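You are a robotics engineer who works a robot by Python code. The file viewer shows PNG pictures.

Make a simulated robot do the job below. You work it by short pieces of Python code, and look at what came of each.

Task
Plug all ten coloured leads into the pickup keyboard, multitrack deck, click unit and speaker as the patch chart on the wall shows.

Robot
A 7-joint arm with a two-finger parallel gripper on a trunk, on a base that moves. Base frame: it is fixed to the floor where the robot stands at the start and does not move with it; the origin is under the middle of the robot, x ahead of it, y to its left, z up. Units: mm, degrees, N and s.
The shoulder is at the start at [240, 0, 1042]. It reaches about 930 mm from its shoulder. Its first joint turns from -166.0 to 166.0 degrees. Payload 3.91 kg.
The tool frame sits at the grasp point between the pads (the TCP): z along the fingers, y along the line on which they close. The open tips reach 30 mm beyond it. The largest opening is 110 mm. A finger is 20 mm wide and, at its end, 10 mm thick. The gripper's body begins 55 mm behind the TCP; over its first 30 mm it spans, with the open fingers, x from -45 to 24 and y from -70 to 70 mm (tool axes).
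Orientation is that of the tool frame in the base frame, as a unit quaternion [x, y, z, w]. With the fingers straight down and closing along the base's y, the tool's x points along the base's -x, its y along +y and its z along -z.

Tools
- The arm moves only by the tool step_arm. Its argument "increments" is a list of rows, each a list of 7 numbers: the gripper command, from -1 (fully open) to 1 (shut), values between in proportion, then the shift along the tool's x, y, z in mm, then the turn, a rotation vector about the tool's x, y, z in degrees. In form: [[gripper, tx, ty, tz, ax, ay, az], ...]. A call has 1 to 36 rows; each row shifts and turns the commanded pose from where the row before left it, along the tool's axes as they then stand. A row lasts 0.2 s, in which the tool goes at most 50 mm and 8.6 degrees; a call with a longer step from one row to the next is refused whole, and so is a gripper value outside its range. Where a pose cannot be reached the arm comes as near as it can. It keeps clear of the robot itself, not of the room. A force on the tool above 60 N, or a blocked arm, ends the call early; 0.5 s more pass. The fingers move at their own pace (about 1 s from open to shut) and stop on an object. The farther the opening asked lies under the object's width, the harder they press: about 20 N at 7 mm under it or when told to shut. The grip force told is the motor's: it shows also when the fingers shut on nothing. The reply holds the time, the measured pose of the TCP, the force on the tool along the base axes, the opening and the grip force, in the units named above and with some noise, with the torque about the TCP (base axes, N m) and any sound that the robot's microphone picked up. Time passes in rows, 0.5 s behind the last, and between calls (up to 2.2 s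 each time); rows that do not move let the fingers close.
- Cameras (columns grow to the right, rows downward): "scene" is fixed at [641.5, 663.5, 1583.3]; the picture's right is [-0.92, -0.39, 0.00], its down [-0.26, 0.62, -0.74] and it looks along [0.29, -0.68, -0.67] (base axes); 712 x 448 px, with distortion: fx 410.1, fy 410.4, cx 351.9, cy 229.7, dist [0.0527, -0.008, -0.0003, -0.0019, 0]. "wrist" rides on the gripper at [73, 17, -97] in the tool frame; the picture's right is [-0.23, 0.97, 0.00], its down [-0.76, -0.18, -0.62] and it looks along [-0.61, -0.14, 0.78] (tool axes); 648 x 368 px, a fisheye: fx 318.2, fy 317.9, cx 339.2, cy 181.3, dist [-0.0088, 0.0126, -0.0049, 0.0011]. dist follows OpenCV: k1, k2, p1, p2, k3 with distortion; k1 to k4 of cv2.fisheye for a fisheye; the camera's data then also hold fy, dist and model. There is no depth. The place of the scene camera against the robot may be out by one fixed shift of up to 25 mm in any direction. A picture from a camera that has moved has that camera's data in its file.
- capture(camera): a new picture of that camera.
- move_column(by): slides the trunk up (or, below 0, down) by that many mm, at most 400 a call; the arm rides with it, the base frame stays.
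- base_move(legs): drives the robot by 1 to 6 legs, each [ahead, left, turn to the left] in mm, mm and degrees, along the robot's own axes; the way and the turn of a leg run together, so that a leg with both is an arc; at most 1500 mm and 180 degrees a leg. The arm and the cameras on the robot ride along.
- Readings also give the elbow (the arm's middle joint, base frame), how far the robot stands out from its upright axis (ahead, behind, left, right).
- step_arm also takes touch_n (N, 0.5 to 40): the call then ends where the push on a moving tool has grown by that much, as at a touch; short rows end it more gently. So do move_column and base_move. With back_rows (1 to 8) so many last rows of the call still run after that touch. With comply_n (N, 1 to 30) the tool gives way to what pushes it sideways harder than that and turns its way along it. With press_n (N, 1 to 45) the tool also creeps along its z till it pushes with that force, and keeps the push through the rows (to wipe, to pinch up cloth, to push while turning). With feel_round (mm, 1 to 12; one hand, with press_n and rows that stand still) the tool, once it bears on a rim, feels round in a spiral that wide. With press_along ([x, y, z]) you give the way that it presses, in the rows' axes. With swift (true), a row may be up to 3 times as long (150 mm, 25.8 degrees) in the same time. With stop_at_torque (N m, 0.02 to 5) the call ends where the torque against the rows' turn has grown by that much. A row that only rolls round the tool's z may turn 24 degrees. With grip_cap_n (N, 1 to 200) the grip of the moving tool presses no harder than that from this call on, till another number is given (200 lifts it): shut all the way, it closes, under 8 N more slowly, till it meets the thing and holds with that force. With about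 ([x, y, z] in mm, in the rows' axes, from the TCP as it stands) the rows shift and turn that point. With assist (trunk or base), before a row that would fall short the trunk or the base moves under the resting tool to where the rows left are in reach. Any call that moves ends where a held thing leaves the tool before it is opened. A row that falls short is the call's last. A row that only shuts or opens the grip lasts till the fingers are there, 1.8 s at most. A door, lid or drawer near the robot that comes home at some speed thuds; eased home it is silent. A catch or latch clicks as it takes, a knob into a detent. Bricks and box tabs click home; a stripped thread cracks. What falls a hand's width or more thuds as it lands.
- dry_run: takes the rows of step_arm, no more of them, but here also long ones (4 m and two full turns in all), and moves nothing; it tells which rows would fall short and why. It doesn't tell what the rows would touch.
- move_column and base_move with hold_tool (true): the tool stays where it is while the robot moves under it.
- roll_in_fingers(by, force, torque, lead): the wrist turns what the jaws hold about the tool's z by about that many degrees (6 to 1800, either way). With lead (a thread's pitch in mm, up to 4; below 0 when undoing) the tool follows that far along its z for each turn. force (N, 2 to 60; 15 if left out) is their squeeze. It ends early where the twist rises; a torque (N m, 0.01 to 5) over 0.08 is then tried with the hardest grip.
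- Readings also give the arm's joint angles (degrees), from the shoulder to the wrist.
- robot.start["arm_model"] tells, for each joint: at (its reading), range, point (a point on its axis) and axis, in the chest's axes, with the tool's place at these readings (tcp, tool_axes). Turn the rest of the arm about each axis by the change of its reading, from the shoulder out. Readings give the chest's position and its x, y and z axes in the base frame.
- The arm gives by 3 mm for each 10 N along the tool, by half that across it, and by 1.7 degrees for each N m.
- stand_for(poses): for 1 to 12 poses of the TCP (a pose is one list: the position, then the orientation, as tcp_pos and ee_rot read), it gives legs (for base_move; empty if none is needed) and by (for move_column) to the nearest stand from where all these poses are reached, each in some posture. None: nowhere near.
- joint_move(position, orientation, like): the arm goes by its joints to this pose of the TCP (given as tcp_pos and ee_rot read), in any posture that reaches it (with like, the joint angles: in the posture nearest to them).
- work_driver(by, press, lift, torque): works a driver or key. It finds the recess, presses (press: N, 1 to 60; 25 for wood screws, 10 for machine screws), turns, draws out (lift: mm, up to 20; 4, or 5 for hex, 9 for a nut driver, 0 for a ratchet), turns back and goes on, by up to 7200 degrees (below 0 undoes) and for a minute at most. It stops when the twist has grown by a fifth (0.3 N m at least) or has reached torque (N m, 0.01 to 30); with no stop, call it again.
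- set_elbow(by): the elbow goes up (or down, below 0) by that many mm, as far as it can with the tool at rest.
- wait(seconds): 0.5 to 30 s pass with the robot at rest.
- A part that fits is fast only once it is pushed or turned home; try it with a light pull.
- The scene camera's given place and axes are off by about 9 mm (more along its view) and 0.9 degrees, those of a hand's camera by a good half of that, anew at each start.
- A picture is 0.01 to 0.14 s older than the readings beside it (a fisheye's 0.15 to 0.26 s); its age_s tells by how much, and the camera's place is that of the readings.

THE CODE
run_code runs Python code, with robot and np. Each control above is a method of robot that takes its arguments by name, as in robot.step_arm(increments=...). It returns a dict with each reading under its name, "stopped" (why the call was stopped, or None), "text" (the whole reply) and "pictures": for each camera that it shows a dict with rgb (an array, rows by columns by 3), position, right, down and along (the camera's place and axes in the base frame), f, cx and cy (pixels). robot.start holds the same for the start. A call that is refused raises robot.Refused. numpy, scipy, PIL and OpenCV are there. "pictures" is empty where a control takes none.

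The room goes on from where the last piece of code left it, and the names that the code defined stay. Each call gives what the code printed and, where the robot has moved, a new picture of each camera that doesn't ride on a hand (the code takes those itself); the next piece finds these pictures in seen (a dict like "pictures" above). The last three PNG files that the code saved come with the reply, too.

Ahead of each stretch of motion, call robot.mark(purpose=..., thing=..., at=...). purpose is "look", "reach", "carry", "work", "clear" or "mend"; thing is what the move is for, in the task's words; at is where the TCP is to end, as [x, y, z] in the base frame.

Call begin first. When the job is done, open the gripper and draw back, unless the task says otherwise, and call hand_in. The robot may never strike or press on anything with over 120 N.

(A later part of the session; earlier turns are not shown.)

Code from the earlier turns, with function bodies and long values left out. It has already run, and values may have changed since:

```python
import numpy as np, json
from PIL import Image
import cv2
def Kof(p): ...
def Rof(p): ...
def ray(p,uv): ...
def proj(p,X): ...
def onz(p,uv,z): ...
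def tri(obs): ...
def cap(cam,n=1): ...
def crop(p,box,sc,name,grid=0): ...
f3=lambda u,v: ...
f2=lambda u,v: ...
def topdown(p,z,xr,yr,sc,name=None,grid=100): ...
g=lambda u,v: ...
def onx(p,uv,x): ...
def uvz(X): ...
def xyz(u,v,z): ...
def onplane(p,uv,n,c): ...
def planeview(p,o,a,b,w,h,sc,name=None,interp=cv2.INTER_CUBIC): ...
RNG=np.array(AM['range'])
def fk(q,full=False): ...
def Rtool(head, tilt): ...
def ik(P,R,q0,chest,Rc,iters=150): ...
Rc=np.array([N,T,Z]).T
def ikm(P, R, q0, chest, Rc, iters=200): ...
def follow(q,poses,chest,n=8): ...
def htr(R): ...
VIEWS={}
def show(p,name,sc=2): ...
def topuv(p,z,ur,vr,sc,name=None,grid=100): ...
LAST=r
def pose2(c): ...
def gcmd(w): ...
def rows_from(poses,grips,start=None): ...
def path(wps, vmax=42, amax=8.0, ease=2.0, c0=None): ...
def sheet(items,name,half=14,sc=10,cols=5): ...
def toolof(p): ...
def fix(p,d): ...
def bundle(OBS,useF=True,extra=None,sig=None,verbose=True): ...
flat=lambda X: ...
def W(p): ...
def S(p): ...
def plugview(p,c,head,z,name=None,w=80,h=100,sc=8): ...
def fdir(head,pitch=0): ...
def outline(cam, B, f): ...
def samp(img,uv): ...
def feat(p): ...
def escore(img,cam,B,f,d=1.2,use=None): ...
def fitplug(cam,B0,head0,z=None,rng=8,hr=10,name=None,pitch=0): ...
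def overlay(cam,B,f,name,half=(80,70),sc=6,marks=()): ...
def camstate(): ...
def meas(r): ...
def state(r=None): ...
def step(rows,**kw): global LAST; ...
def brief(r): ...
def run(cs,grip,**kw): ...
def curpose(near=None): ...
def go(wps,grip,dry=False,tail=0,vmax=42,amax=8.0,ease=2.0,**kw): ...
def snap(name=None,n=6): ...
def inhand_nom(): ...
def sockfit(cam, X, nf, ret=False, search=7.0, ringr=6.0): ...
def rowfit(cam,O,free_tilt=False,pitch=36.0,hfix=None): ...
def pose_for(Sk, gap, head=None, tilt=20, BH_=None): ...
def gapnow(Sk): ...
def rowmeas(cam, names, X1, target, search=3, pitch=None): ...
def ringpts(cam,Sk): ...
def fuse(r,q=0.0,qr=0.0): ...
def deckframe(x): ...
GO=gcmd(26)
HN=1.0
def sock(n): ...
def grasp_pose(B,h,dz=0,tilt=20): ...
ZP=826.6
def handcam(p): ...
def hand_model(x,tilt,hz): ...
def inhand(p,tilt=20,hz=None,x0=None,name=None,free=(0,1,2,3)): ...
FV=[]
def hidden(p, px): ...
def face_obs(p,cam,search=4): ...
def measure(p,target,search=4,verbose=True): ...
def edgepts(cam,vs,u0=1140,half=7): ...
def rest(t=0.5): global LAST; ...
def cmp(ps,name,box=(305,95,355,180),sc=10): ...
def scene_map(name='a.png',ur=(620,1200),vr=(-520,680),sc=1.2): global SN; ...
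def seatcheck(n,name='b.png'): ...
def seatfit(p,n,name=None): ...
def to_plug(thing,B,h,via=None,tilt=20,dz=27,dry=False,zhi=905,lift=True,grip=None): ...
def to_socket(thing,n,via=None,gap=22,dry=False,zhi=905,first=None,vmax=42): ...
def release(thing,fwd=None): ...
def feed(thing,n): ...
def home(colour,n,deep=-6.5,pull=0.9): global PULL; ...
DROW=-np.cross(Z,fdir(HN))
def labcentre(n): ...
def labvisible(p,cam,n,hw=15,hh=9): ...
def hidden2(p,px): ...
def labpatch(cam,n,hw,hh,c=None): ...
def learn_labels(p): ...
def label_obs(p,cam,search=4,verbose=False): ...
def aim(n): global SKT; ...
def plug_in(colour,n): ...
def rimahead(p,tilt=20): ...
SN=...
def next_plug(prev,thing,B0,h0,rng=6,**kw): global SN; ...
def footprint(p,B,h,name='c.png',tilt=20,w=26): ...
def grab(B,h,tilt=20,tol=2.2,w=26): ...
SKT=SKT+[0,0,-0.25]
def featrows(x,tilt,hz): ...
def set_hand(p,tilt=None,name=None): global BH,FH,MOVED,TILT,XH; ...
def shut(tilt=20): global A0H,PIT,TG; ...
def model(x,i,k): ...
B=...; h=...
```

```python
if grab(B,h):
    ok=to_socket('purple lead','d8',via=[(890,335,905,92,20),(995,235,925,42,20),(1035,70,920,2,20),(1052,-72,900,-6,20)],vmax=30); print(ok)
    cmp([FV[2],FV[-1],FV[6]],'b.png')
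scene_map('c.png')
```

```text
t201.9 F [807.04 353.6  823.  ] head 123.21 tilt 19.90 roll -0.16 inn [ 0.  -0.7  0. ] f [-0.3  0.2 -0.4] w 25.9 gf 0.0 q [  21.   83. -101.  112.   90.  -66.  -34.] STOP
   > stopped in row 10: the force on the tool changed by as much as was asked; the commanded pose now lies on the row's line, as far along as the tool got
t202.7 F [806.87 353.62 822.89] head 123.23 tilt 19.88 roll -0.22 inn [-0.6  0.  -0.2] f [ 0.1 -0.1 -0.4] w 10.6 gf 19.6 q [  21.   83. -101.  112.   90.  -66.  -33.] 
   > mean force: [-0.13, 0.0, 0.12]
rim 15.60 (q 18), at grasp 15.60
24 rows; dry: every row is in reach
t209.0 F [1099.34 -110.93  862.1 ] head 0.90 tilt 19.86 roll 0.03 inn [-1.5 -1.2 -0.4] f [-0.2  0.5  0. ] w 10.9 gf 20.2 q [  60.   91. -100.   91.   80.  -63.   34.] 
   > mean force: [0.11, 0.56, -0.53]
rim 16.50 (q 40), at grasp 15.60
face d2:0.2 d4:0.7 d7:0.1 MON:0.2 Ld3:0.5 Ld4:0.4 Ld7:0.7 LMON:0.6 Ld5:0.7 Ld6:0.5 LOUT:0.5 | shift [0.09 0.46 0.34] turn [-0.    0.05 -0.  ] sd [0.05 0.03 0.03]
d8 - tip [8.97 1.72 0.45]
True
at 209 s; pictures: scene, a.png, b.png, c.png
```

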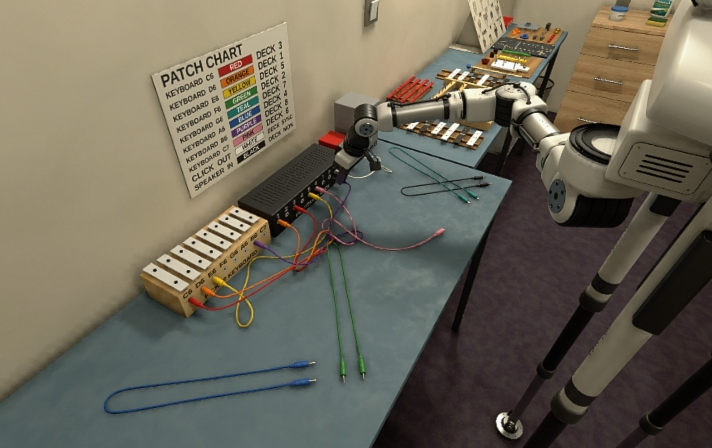

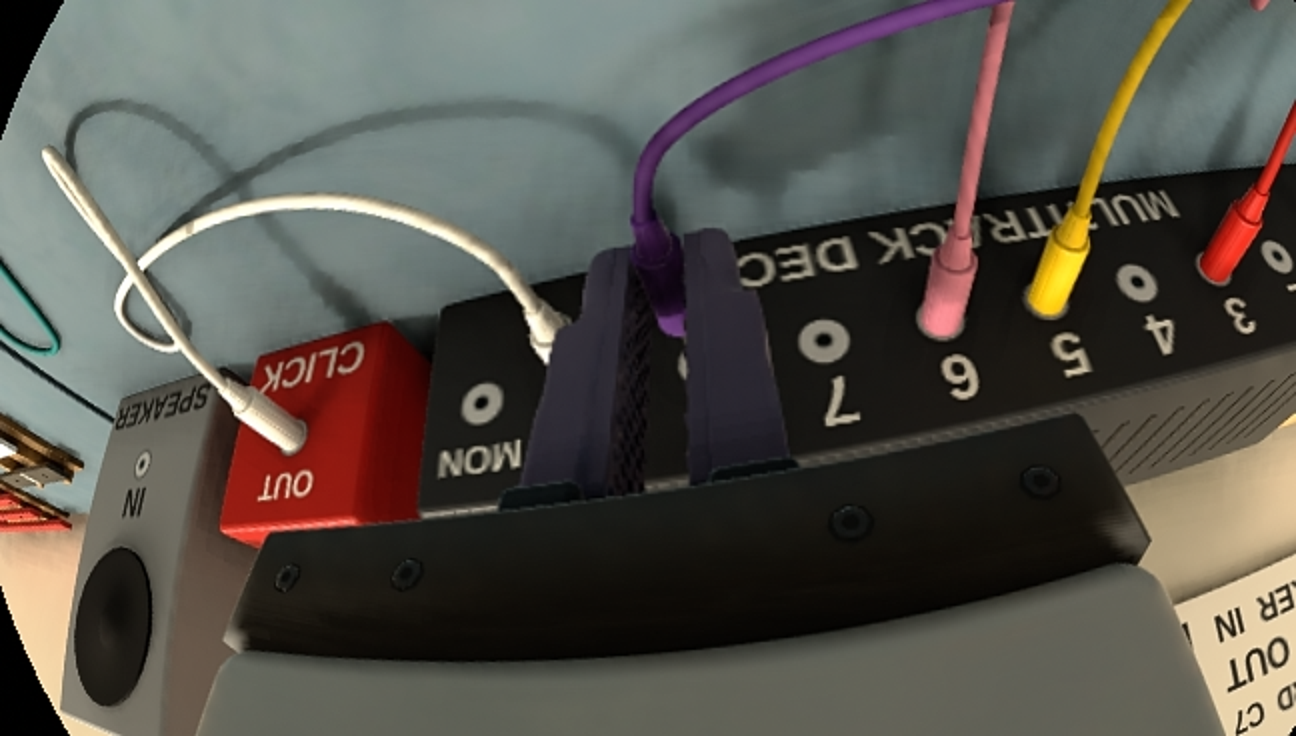

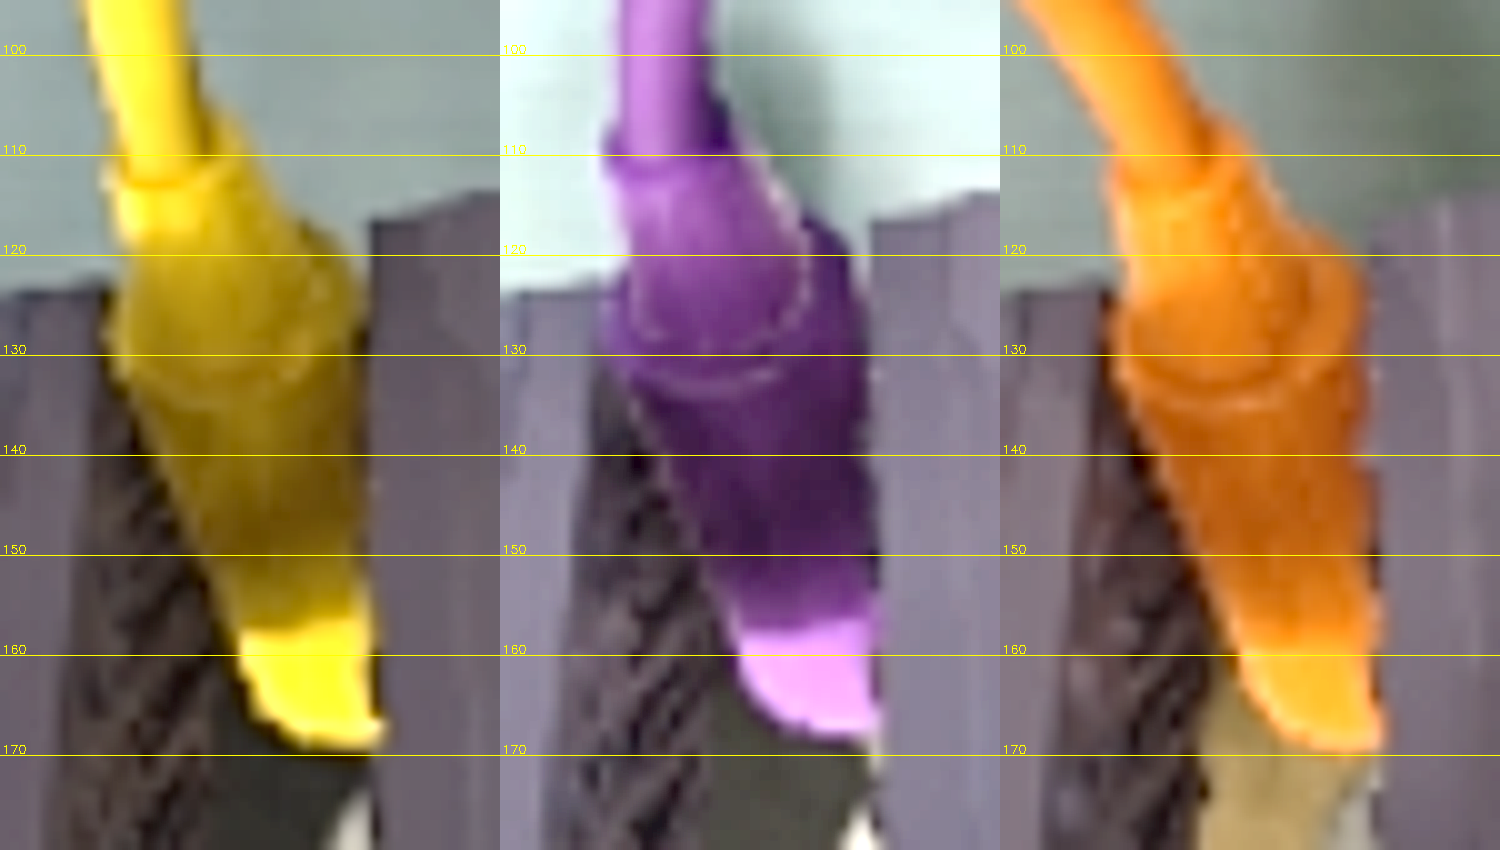

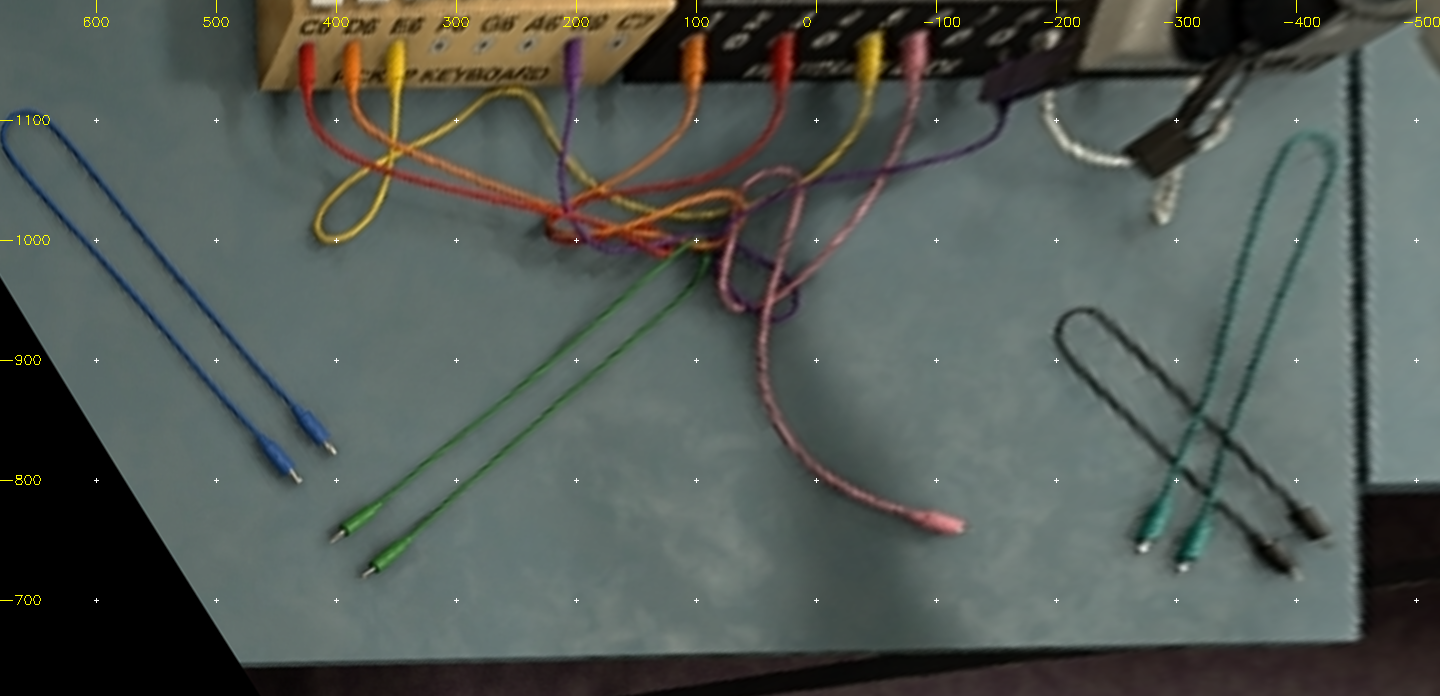

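```python
A0H=16.3; set_hand(FV[-1])
ok=plug_in('purple','d8')
def seatviews(n,p,sc=10):
    cam=p['mapcam']; S0_=xyz(*sock(n)); f=fdir(HN); v=cam['position']-(S0_-14*f); vp=v-(v@f)*f; vp/=np.linalg.norm(vp); sd=np.cross(f,vp)
    im=planeview(cam,S0_+vp*5.6+f*10-sd*10,sd,-f,20,55,sc).astype(float); im=(np.clip(im/np.percentile(im,98),0,1)**.7*255).astype(np.uint8).copy()
    for d in (0,28): cv2.line(im,(0,(10+d)*sc),(20*sc,(10+d)*sc),(0,255,255),1)
    cv2.putText(im,n,(3,14),0,.5,(255,255,0),1); return im
Image.fromarray(np.hstack([seatviews(n,FV[i]) for n,i in [('SYNC',1),('SYNC',9),('OUT',10),('d5',4),('d3',5),('d6',10),('d5',9)]])).save('a.png')
print([(i,list(p['plugged'])[-1:]) for i,p in enumerate(FV)])
```

```text
rim 16.50 (q 40), at grasp 16.30
t210.5 F [1112.13 -109.27  862.6 ] head 0.96 tilt 19.93 roll 0.04 inn [ 0.5 -0.2 -0.2] f [-2.   0.3 -0.5] w 10.9 gf 19.5 q [  58.   90. -100.   88.   80.  -64.   33.] 
gap 9.8
t213.7 F [1120.71 -109.15  862.53] head 0.98 tilt 19.98 roll -0.00 inn [ 0.5 -0.3 -0.7] f [ 2.  -1.2 -0.7] w 10.8 gf 20.1 q [ 56.  90. -99.  86.  80. -64.  32.] 
   > mean force: [0.74, -1.49, -1.51]
   > heard: snap
socket - barrel front [-0.18  0.08 -0.27] sd [0.04 0.03 0.03]
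pull 1.0
SEATED purple d8
[(0, ['SYNC']), (1, ['SYNC']), (2, ['OUT']), (3, ['d5']), (4, ['E6']), (5, ['d3']), (6, ['d1']), (7, ['D6']), (8, ['C6']), (9, ['B6']), (10, ['d6'])]
at 214 s; pictures: scene, b.png, a.png
```

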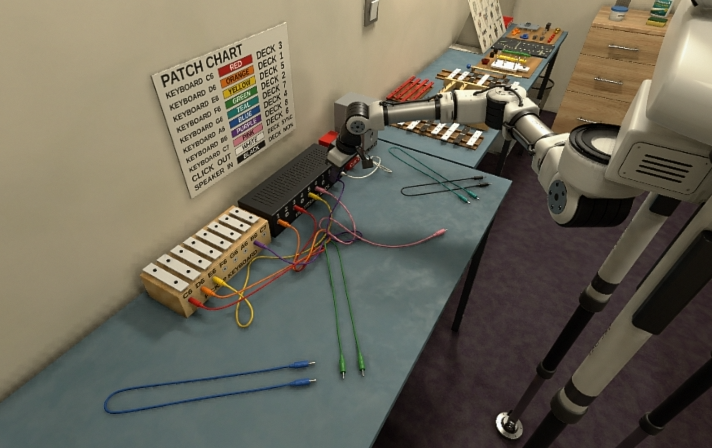

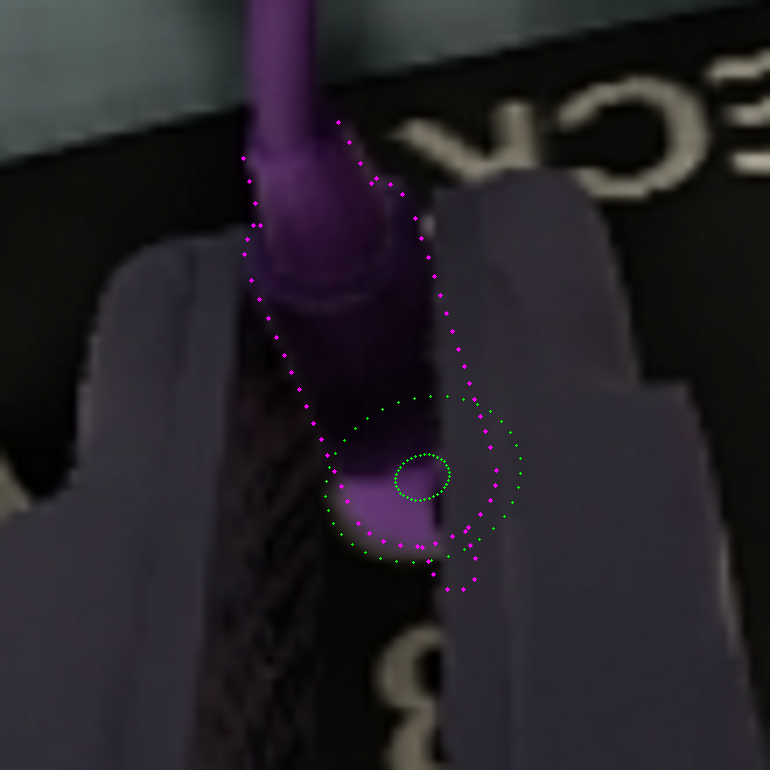

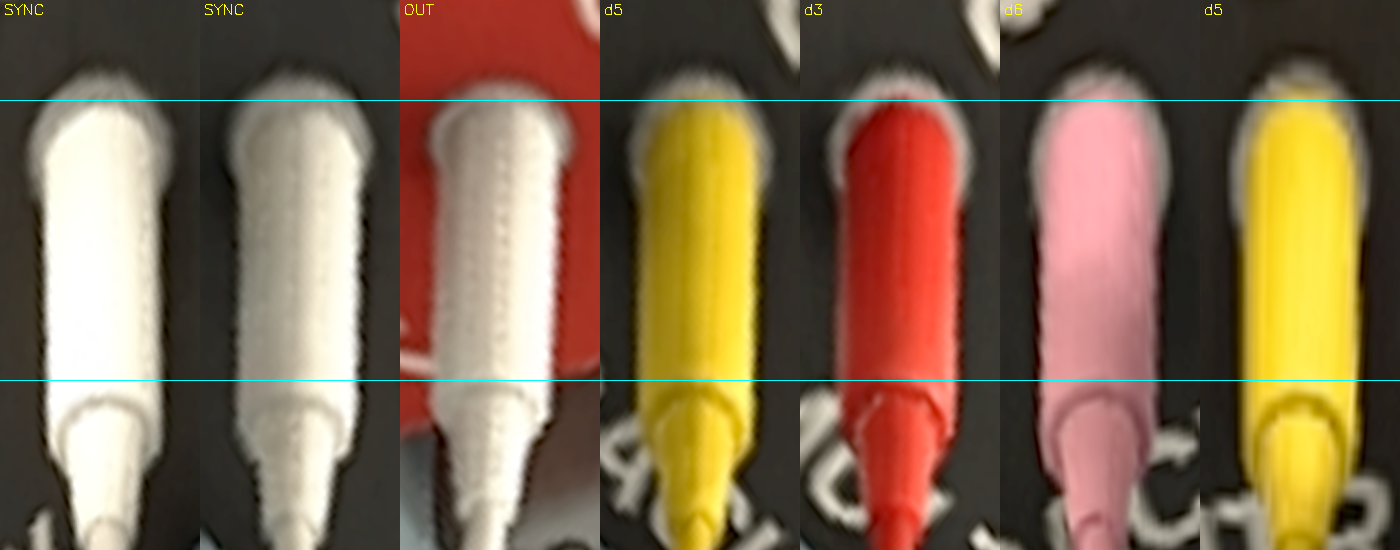

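```python
release('purple lead')
SKs=uvz(xyz(*SKT)+DROW*35); c0=curpose(); c1=pose_for(SKs,0.6,tilt=20)
robot.mark(purpose='reach',thing='white lead in deck SYNC',at=list(pose2(c1)[0]))
go([c0+[-1,0,15,0,0],(c0+c1)/2+[-2,0,21,0,0],c1+[-1,0,15,0,0],c1],GO,vmax=14,ease=1.5,tail=1)
r=step([[1,0,0,0,0,0,0]]); brief(r)
p=snap(); A0H,q=rimahead(p); PIT=0; set_hand(p); d0=seatcheck('SYNC','a.png')
if 9<r['width']<12.5:
    robot.mark(purpose='work',thing='white lead into deck SYNC',at=list(pose2(c1)[0]))
    ax=np.r_[uvz(fdir(HN)),0,0]
    r=run([c1+ax*d for d in (2,4,6,7,7,7,4,1.5,-.4,-.4,-.4)],1,touch_n=20.0); d1=seatcheck('SYNC')
    PULL=uvz(np.array(r['wrist_force']))[0]
scene_map('c.png')
```

```text
t214.6 F [1121.3  -109.21  862.38] head 0.94 tilt 19.97 roll -0.01 inn [ 0.8 -0.2 -0.5] f [-0.6  0.2  0. ] w 25.8 gf 0.0 q [ 56.  90. -99.  86.  80. -64.  32.] 
t216.4 F [1122.08 -144.33  862.97] head 1.08 tilt 19.97 roll 0.02 inn [ 0.4 -1.3  1. ] f [ 0.2 -0.1  0.6] w 25.8 gf 0.1 q [ 58.  89. -98.  83.  81. -64.  26.] 
t217.2 F [1122.14 -144.4   863.07] head 1.14 tilt 19.94 roll 0.01 inn [ 0.4 -0.4  0.5] f [-0.5  0.7 -0.7] w 10.9 gf 20.3 q [ 58.  89. -98.  83.  81. -64.  26.] 
   > mean force: [0.0, 0.61, -0.01]
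rim 12.70 (q 74), at grasp 12.70
socket - barrel front [ 3.2   0.44 -1.36] sd [0.05 0.04 0.03]
t219.6 F [1121.59 -144.01  862.72] head 0.99 tilt 20.01 roll -0.00 inn [ 0.   0.5 -0. ] f [ 4.6 -3.1  1.4] w 10.9 gf 20.2 q [ 59.  91. -99.  84.  82. -62.  28.] 
   > mean force: [4.12, -3.41, 0.66]
socket - barrel front [ 2.34  0.05 -1.23] sd [0.05 0.04 0.04]
at 220 s; pictures: scene, a.png, b.png, c.png
```

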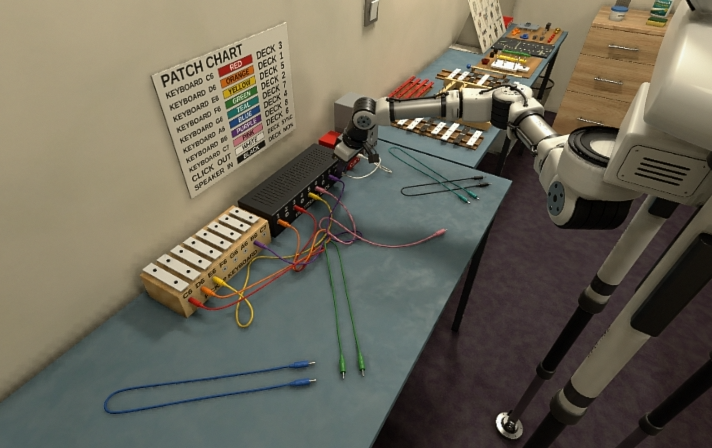

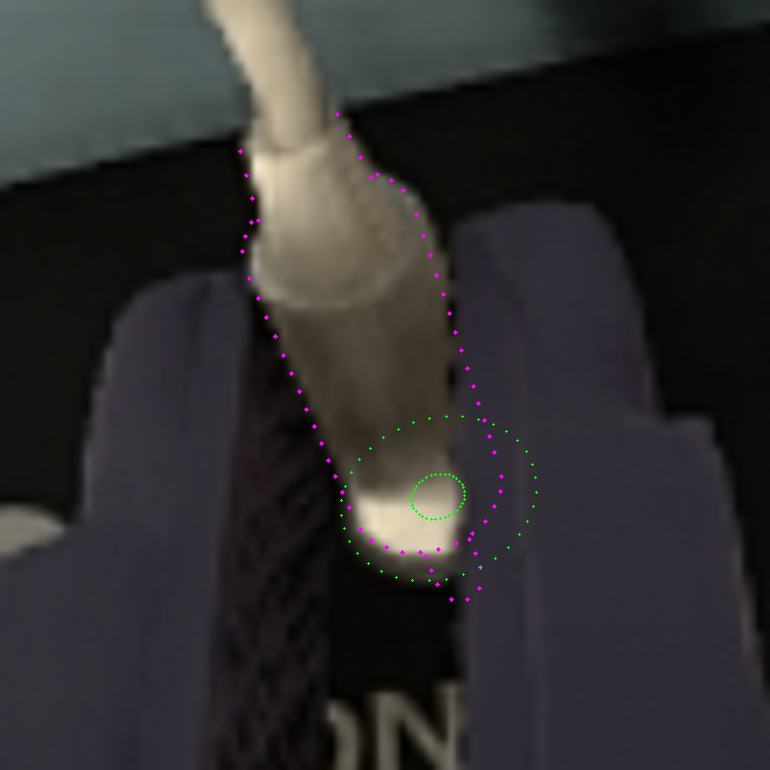

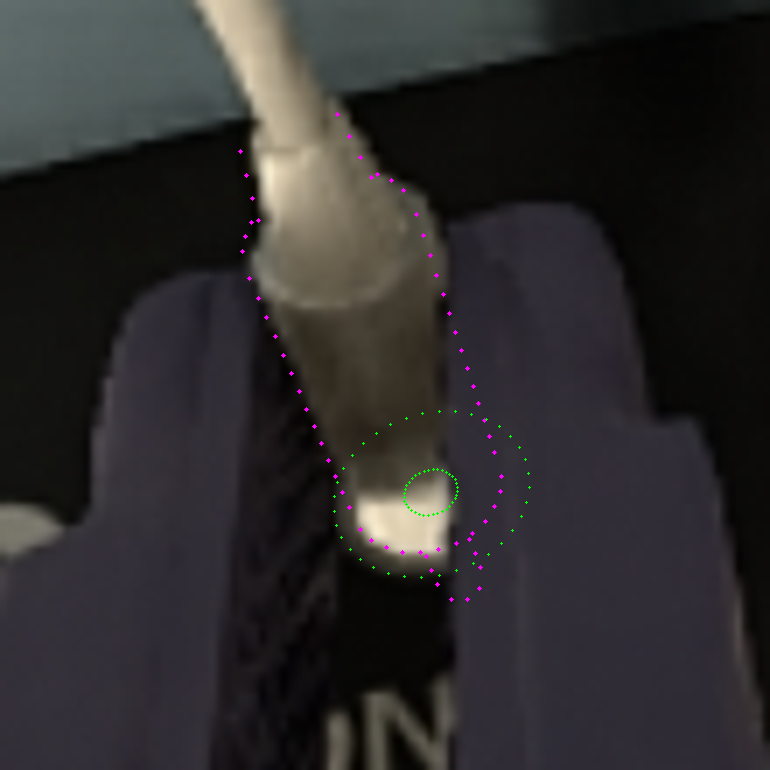

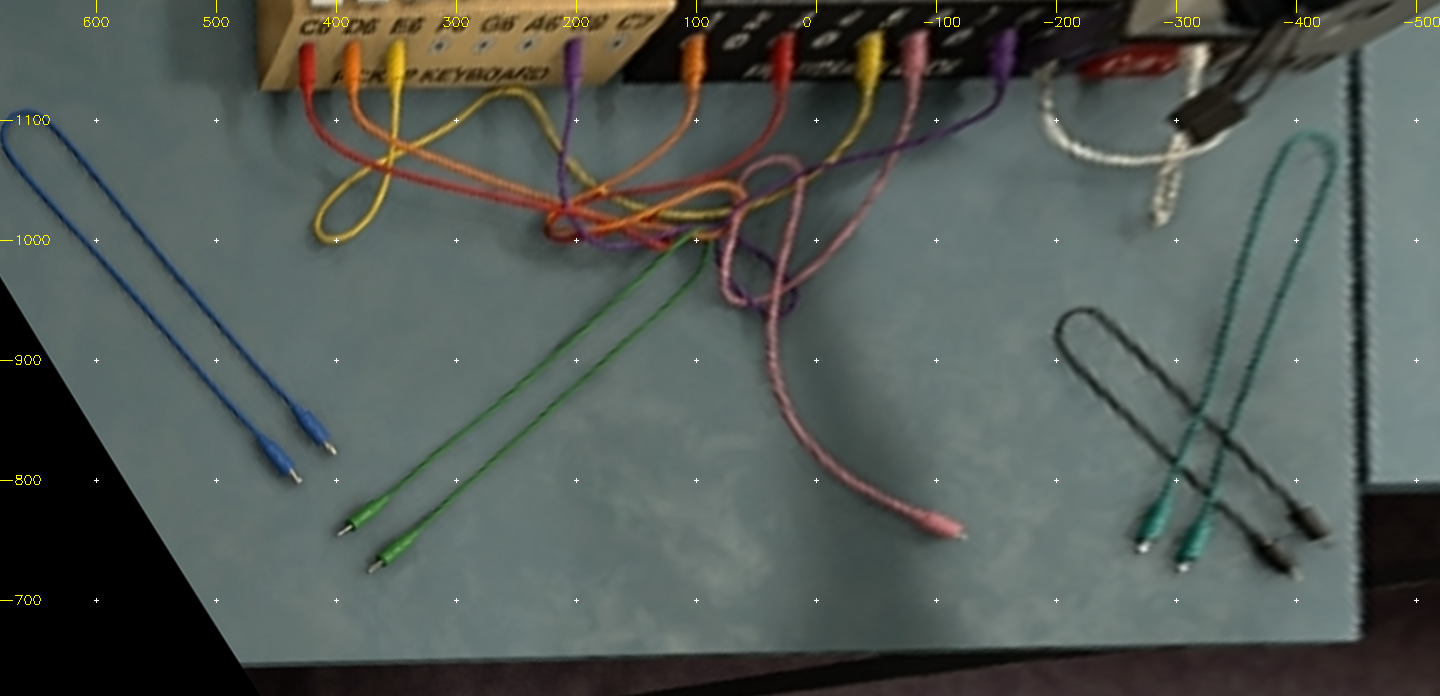

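```python
Bp,hp=fitplug(SN,(757,-116),-110,rng=6)
if to_plug('pink lead',Bp,hp,zhi=925,dry=True) is None: pass
```

```text
plug front [ 757.52 -111.8   826.6 ] head -114.3 score 5.32
18 rows; dry: every row is in reach
at 220 s; pictures: scene
```

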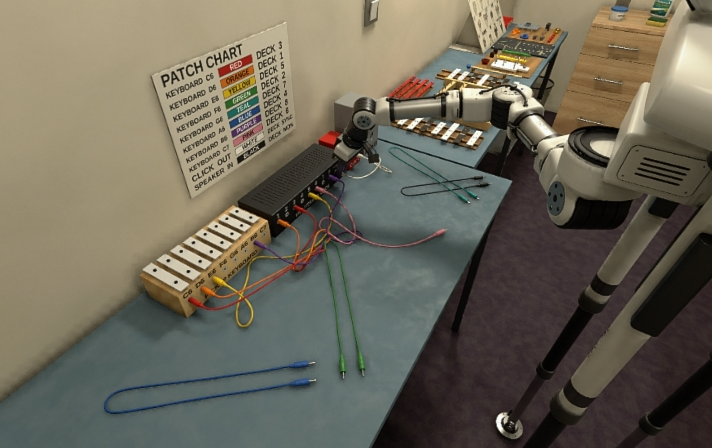

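```python
release('white lead')
B,h=to_plug('pink lead',Bp,hp,zhi=920)
footprint(VIEWS['pre'],B,h)
```

```text
t220.5 F [1123.31 -143.83  862.93] head 1.04 tilt 20.02 roll -0.05 inn [-0.7  0.9  1.2] f [-0.4  0.5  0.5] w 25.3 gf 0.0 q [ 58.  91. -99.  84.  83. -63.  27.] 
18 rows; dry: every row is in reach
t225.1 F [764.09 -96.57 850.37] head -114.45 tilt 20.03 roll 0.29 inn [-0.1  1.  -0.3] f [-0.3 -0.2 -0.1] w 25.3 gf 0.1 q [  80.   76.  -98.  139.   72. -115.  173.] 
   > mean force: [-0.01, -0.45, -0.04]
plug front [ 759.05 -114.21  826.6 ] head -114.4 score 5.45
at 225 s; pictures: scene, a.png, b.png, c.png
```

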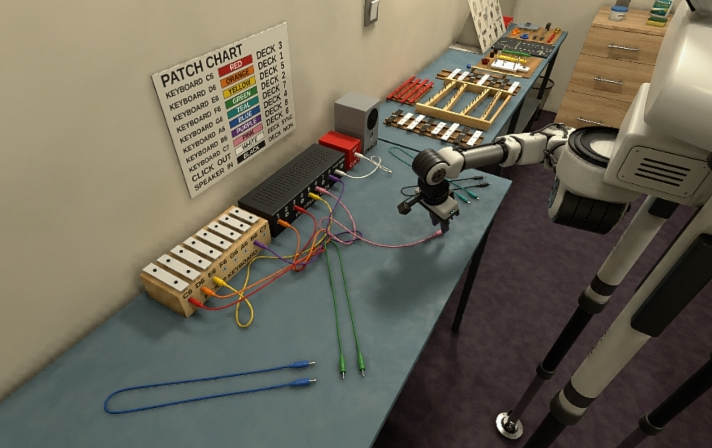

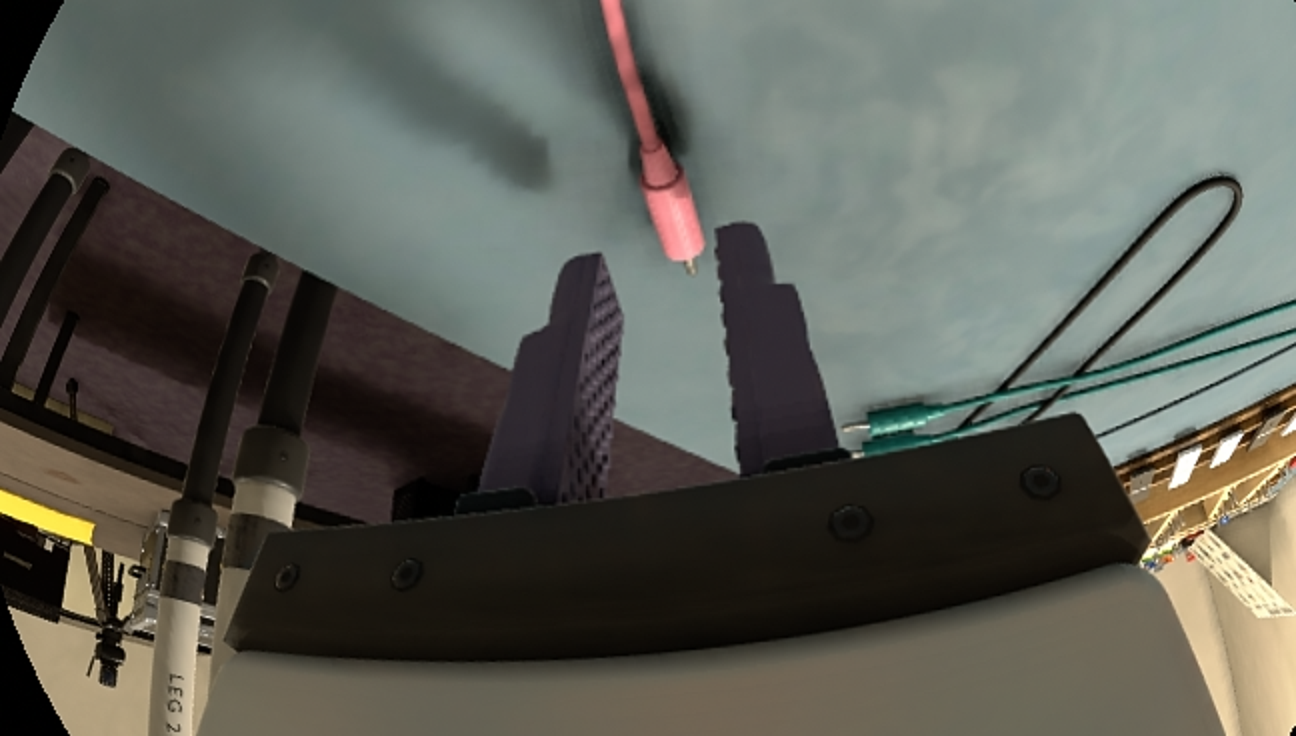

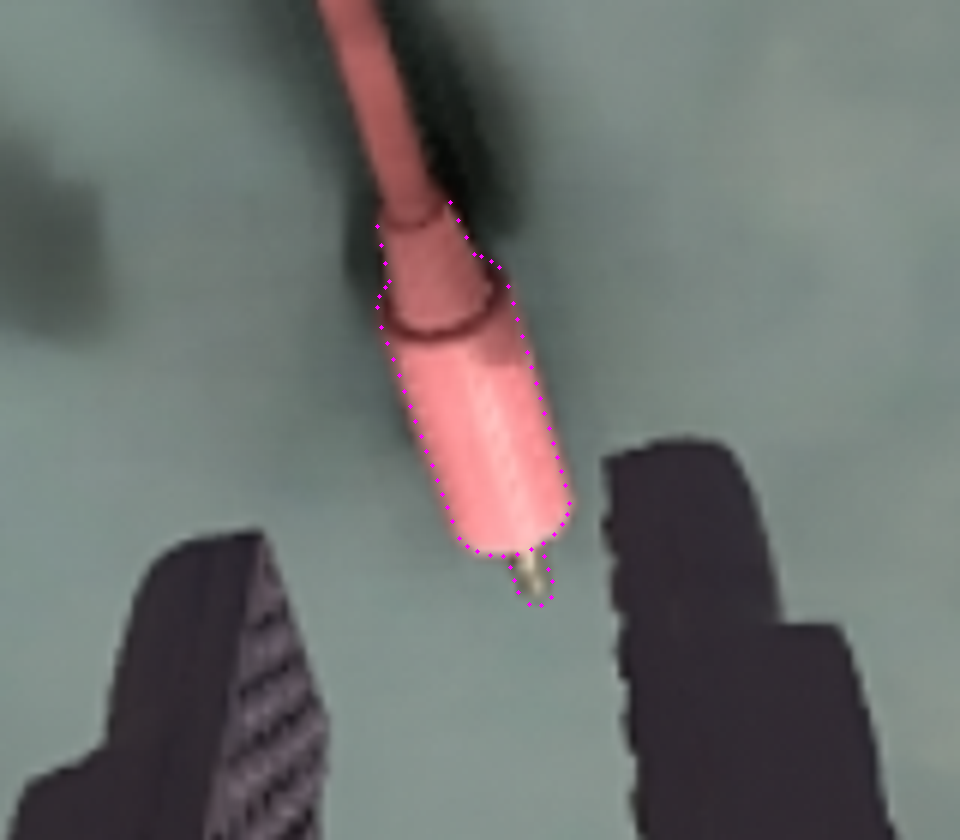

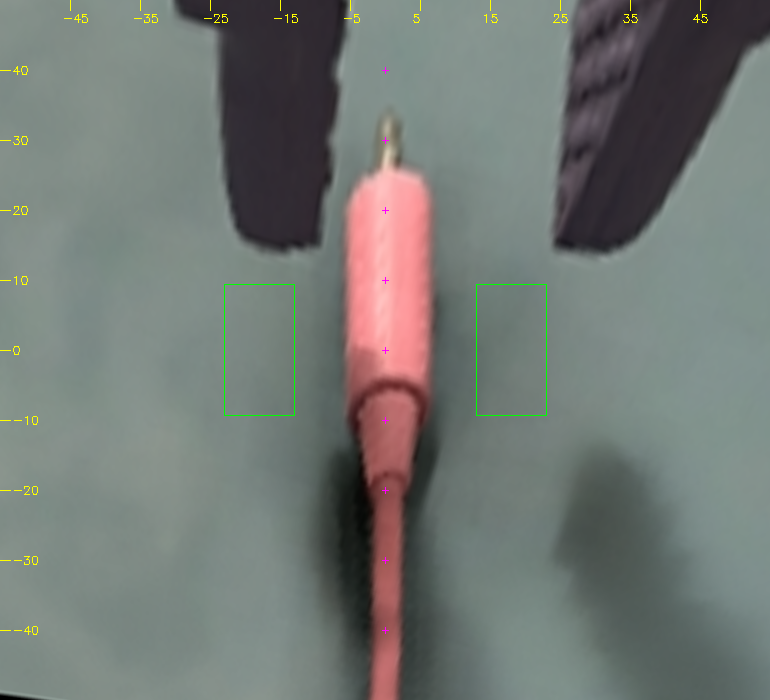

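```python
def to_socket(thing,n,via=None,gap=22,dry=False,zhi=905,first=None,vmax=42,app=(22,5)):
    c0=curpose(); Sk=sock(n); e=pose_for(Sk,gap,tilt=TILT); b=pose_for(Sk,gap+app[0],tilt=TILT); b[2]+=app[1]
    a=c0+[0,0,30,0,0] if first is None else np.array(first,float)
    if via is None:
        m=(c0+b)/2; m[2]=zhi; via=[m]
    if first is None:
        a[:2]+=0.08*(np.array(via[0][:2])-c0[:2]); a[3]+=0.08*(via[0][3]-c0[3])
    b[3]+=0.06*(via[-1][3]-b[3])
    wps=[a]+list(via)+[b,e]
    ok=go(wps,1,dry=True)
    if dry or not ok: return None
    robot.mark(purpose='carry',thing=thing,at=list(pose2(e)[0]))
    go(wps,1,tail=4,vmax=vmax)
    return aim(n)
if grab(B,h):
    ok=to_socket('pink lead','C7',via=[(825,40,915,-72,20),(930,165,930,-28,20),(1040,194,908,-2,20)],vmax=34,app=(14,10)); print(ok)
    if ok is not None: cmp([FV[2],FV[-1],FV[6]],'b.png')
scene_map('c.png')
```

```text
t227.8 F [765.81 -99.25 823.35] head -114.43 tilt 19.89 roll -0.05 inn [0.3 0.8 0. ] f [0.8 0.5 0.6] w 25.3 gf 0.1 q [  80.   79. -104.  137.   70. -109.  172.] STOP
   > stopped in row 11: the force on the tool changed by as much as was asked; the commanded pose now lies on the row's line, as far along as the tool got
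t228.7 F [765.87 -99.11 823.34] head -114.43 tilt 19.85 roll -0.07 inn [0.2 0.4 0. ] f [ 0.  -0.2  0.1] w 10.8 gf 19.9 q [  80.   79. -104.  137.   70. -109.  172.] 
   > mean force: [-0.11, 0.24, -0.06]
rim 18.15 (q 29), at grasp 18.15
19 rows; dry: every row is in reach
t230.8 F [817.77  28.35 912.1 ] head -76.30 tilt 20.21 roll -0.24 inn [0. 0. 0.] f [-0.4 -0.5  0.3] w 0.0 gf 16.4 q [ 53. 101. -97. 138.  86. -97. 160.] STOP
   > stopped in row 9: the held thing left the tool; the commanded pose is now the measured one
rim 11.75 (q 1), at grasp 18.15
Traceback (most recent call last):
  File "code48", line 8, in aim
    SKT,sd=measure(p,n); P,R=state(); d=SKT-uvz(P+R@BH+14*R@FH); print(n,'- tip',d)
           ~~~~~~~^^^^^
  File "code33", line 35, in measure
    sol=least_squares(f,np.zeros(6),loss='soft_l1',f_scale=2); e=np.linalg.norm(sol.fun[:-6].reshape(-1,2),axis=1)
  File "code33", line 34, in <lambda>
    f=lambda x:np.r_[((proj(cam,tf(x,X))-U)/sg).ravel(),x[:3]/2.0,x[3:]/0.15]
                                ~~^^^^^
  File "code33", line 31, in tf
    def tf(x,X): return S0_+x[:3]+Rot.from_rotvec(np.radians(x[3:])).apply(X-S0_)
                                                                           ~^~~~
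ValueError: operands could not be broadcast together with shapes (0,) (3,)
at 231 s; pictures: scene, c.png, a.png
```

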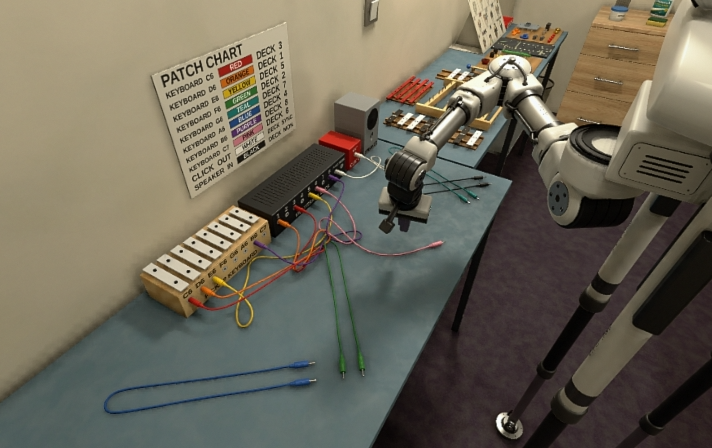

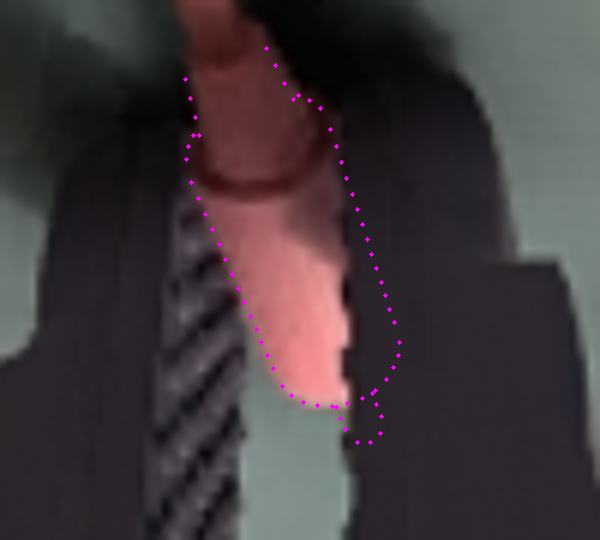

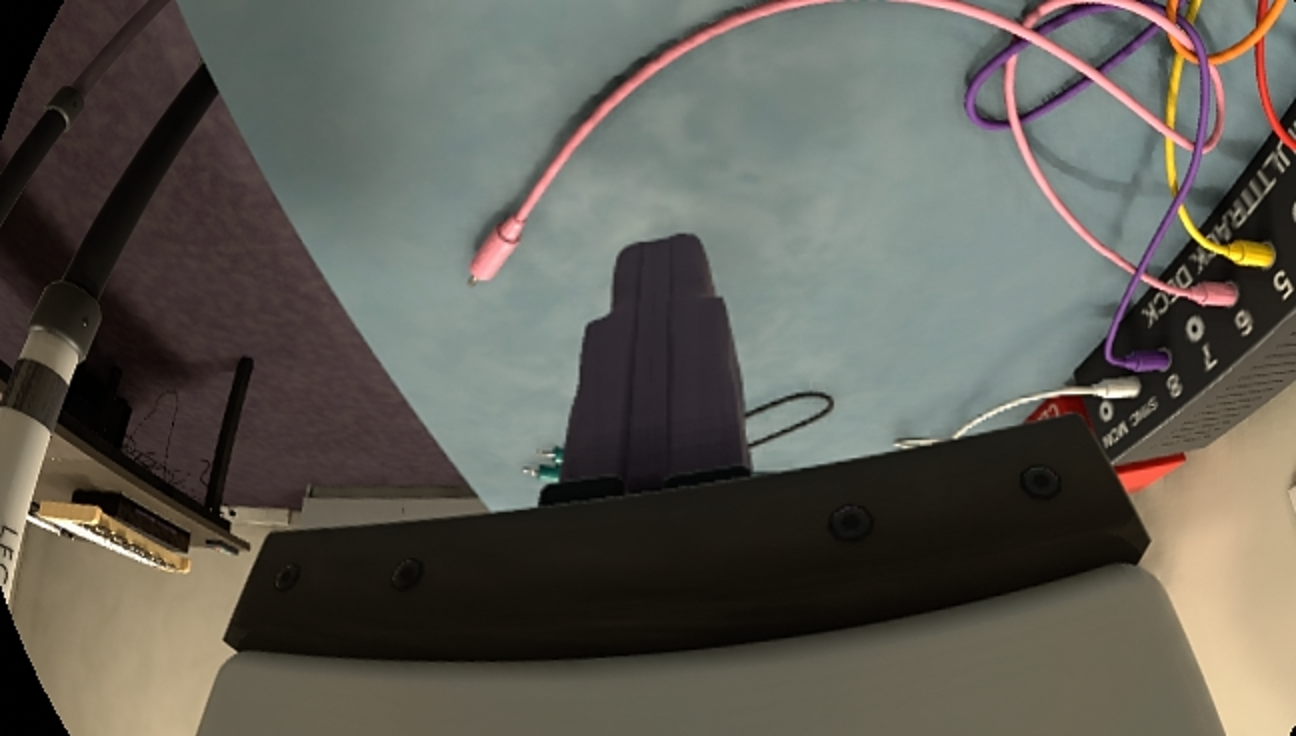

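```python
FV.pop()
print(LAST['text'])
scene_map('c.png')
p=snap(); X=uvz(onz(W(p),f2(480,277),ZP)); X2=uvz(onz(W(p),f2(508,234),ZP)); h0=np.degrees(np.arctan2(X[1]-X2[1],X[0]-X2[0])); print(X,h0)
Bp,hp=fitplug(SN,X,h0,rng=8); Bp,hp=fitplug(W(p),X,h0,rng=8,name='b.png')
for tl in (20,14):
    gp=grasp_pose(Bp,hp,0,tl); c0=curpose(); m=(c0+gp)/2; m[2]=890
    go([m,gp+[0,0,27,0,0],gp],GO,dry=True)
```

```text
time: 230.8
tcp_pos: [811.8, -82.0, 940.2]
ee_rot: [0.663, 0.728, -0.119, 0.129]
wrist_force: [-0.5, -0.4, 0.3]
torque: [-0.01, 0.0, 0.02]
width: 0.0
finger_force: 16.4
joint angles: [53.3, 100.6, -96.6, 137.9, 85.8, -96.9, 160.3]
elbow: [684.7, -341.4, 1208.2]
joints allow a turn about the tool's z of: [10.0, -330.0]
trunk travel left (down, up): [-660.0, 22.0]
robot x, y, heading: [243.9, -10.3, -8.6]
stands out: [625.0, 340.0, 340.0, 340.0]
chest position: [387.5, -32.3, 1143.5]
chest axes: [[0.9891, -0.1471, 0.0001], [0.1471, 0.9891, 0.0002], [-0.0002, -0.0002, 1.0]]
stopped in row 9: the held thing left the tool; the commanded pose is now the measured one
[740.6  -71.99 826.6 ] -124.10416799209808
plug front [745.54 -62.6  826.6 ] head -119.9 score 5.20
plug front [742.48 -66.5  826.6 ] head -126.5 score 5.12
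10 rows; dry: would fall short: row 4, 5, 6, 7, 8 (row 4: joint 6, 7 at its end (1 is at the shoulder); short by 4.0 mm and 2.0 degrees; another posture of the arm reaches the last pose; with assist the robot looks for a place from which the rows are in reach)
10 rows; dry: would fall short: row 5, 6, 7, 8 (row 5: joint 6, 7 at its end (1 is at the shoulder); short by 15.0 mm and 6.0 degrees; another posture of the arm reaches the last pose; with assist the robot looks for a place from which the rows are in reach)
at 231 s; pictures: scene, c.png, b.png
```

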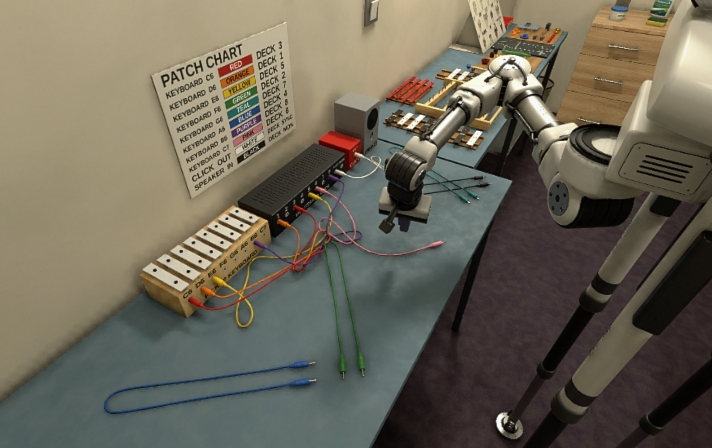

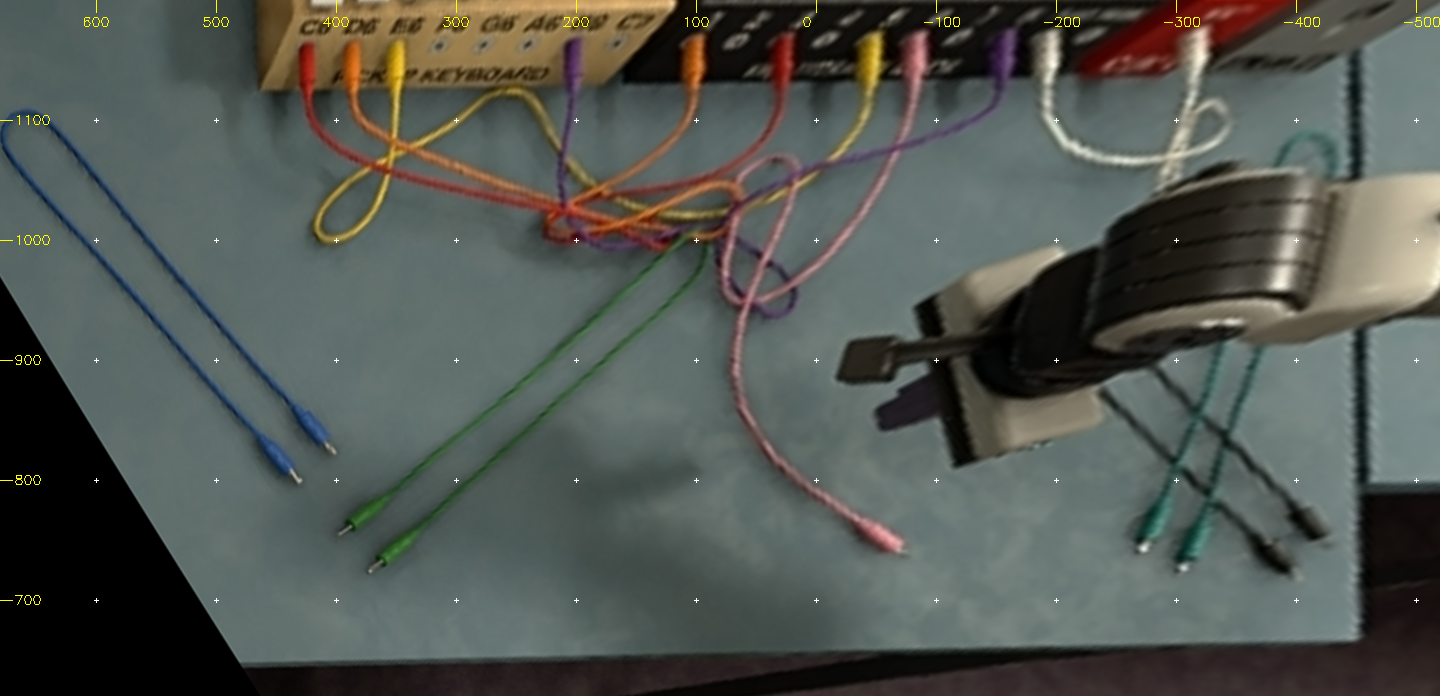

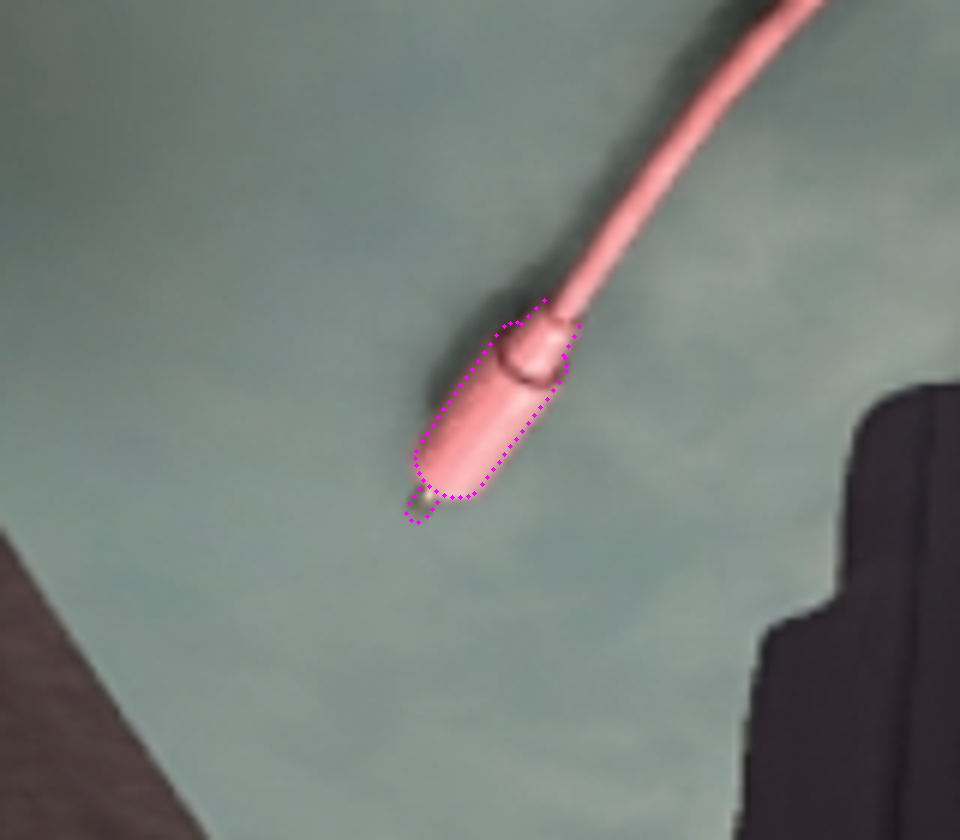

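```python
qn=np.array(LAST['joint angles'],float); print(uvz(np.array([387.5,-32.3,1143.5])))
def reach(c,chest,q0=qn,c0=None):
    q=q0.copy(); c0=np.array([900,0,900,0,20.]) if c0 is None else c0
    q,ep,er,el=ikm(*pose2(c0),[45,90,-100,110,75,-70,60],chest,Rc,60)
    for k in range(1,7):
        q,ep,er,el=ikm(*pose2(c0+(np.array(c)-c0)*k/6),q,chest,Rc,25 if k<6 else 70)
    mg=np.minimum(q-RNG[:,0],RNG[:,1]-q)
    return 'X' if ep>1 or er>.5 else '%d(j%d)'%(mg.min(),mg.argmin()+1)
TT=dict(pink=grasp_pose(Bp,hp,15),blue=grasp_pose((828,405,0),217,15),green=grasp_pose((735,360,0),130,15),teal=grasp_pose((735,-308,0),158,15),black=grasp_pose((728,-395,0),-135,15),F6=pose_for(sock('F6'),0),d7=pose_for(sock('d7'),0),MON=pose_for(sock('MON'),0),IN=pose_for(sock('IN'),0,tilt=27))
for bu,bv in [(248,25),(200,25),(248,120),(200,100),(170,25),(170,100)]:
    print(bu,bv,{k:reach(c,xyz(bu+140,bv,1145)) for k,c in TT.items()})
```

```text
[ 388.03   25.13 1143.5 ]
248 25 {'pink': 'X', 'blue': '21(j6)', 'green': '25(j4)', 'teal': '17(j7)', 'black': '23(j6)', 'F6': '36(j6)', 'd7': '42(j6)', 'MON': '43(j2)', 'IN': '46(j2)'}
200 25 {'pink': 'X', 'blue': '19(j6)', 'green': '32(j4)', 'teal': '17(j7)', 'black': '23(j6)', 'F6': '38(j6)', 'd7': '42(j6)', 'MON': '43(j2)', 'IN': '34(j4)'}
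248 120 {'pink': 'X', 'blue': '23(j6)', 'green': '15(j4)', 'teal': '2(j7)', 'black': '25(j6)', 'F6': '36(j6)', 'd7': '43(j6)', 'MON': '44(j2)', 'IN': 'X'}
200 100 {'pink': 'X', 'blue': '21(j6)', 'green': '25(j4)', 'teal': '5(j7)', 'black': '24(j6)', 'F6': '38(j6)', 'd7': '43(j6)', 'MON': '43(j2)', 'IN': 'X'}
170 25 {'pink': 'X', 'blue': '17(j6)', 'green': '37(j4)', 'teal': '16(j7)', 'black': '23(j6)', 'F6': '40(j4)', 'd7': '43(j2)', 'MON': '43(j2)', 'IN': 'X'}
170 100 {'pink': 'X', 'blue': '19(j6)', 'green': '30(j4)', 'teal': '4(j7)', 'black': '24(j6)', 'F6': '39(j6)', 'd7': '43(j2)', 'MON': '42(j4)', 'IN': 'X'}
at 231 s; pictures: none, as the robot has not moved
```

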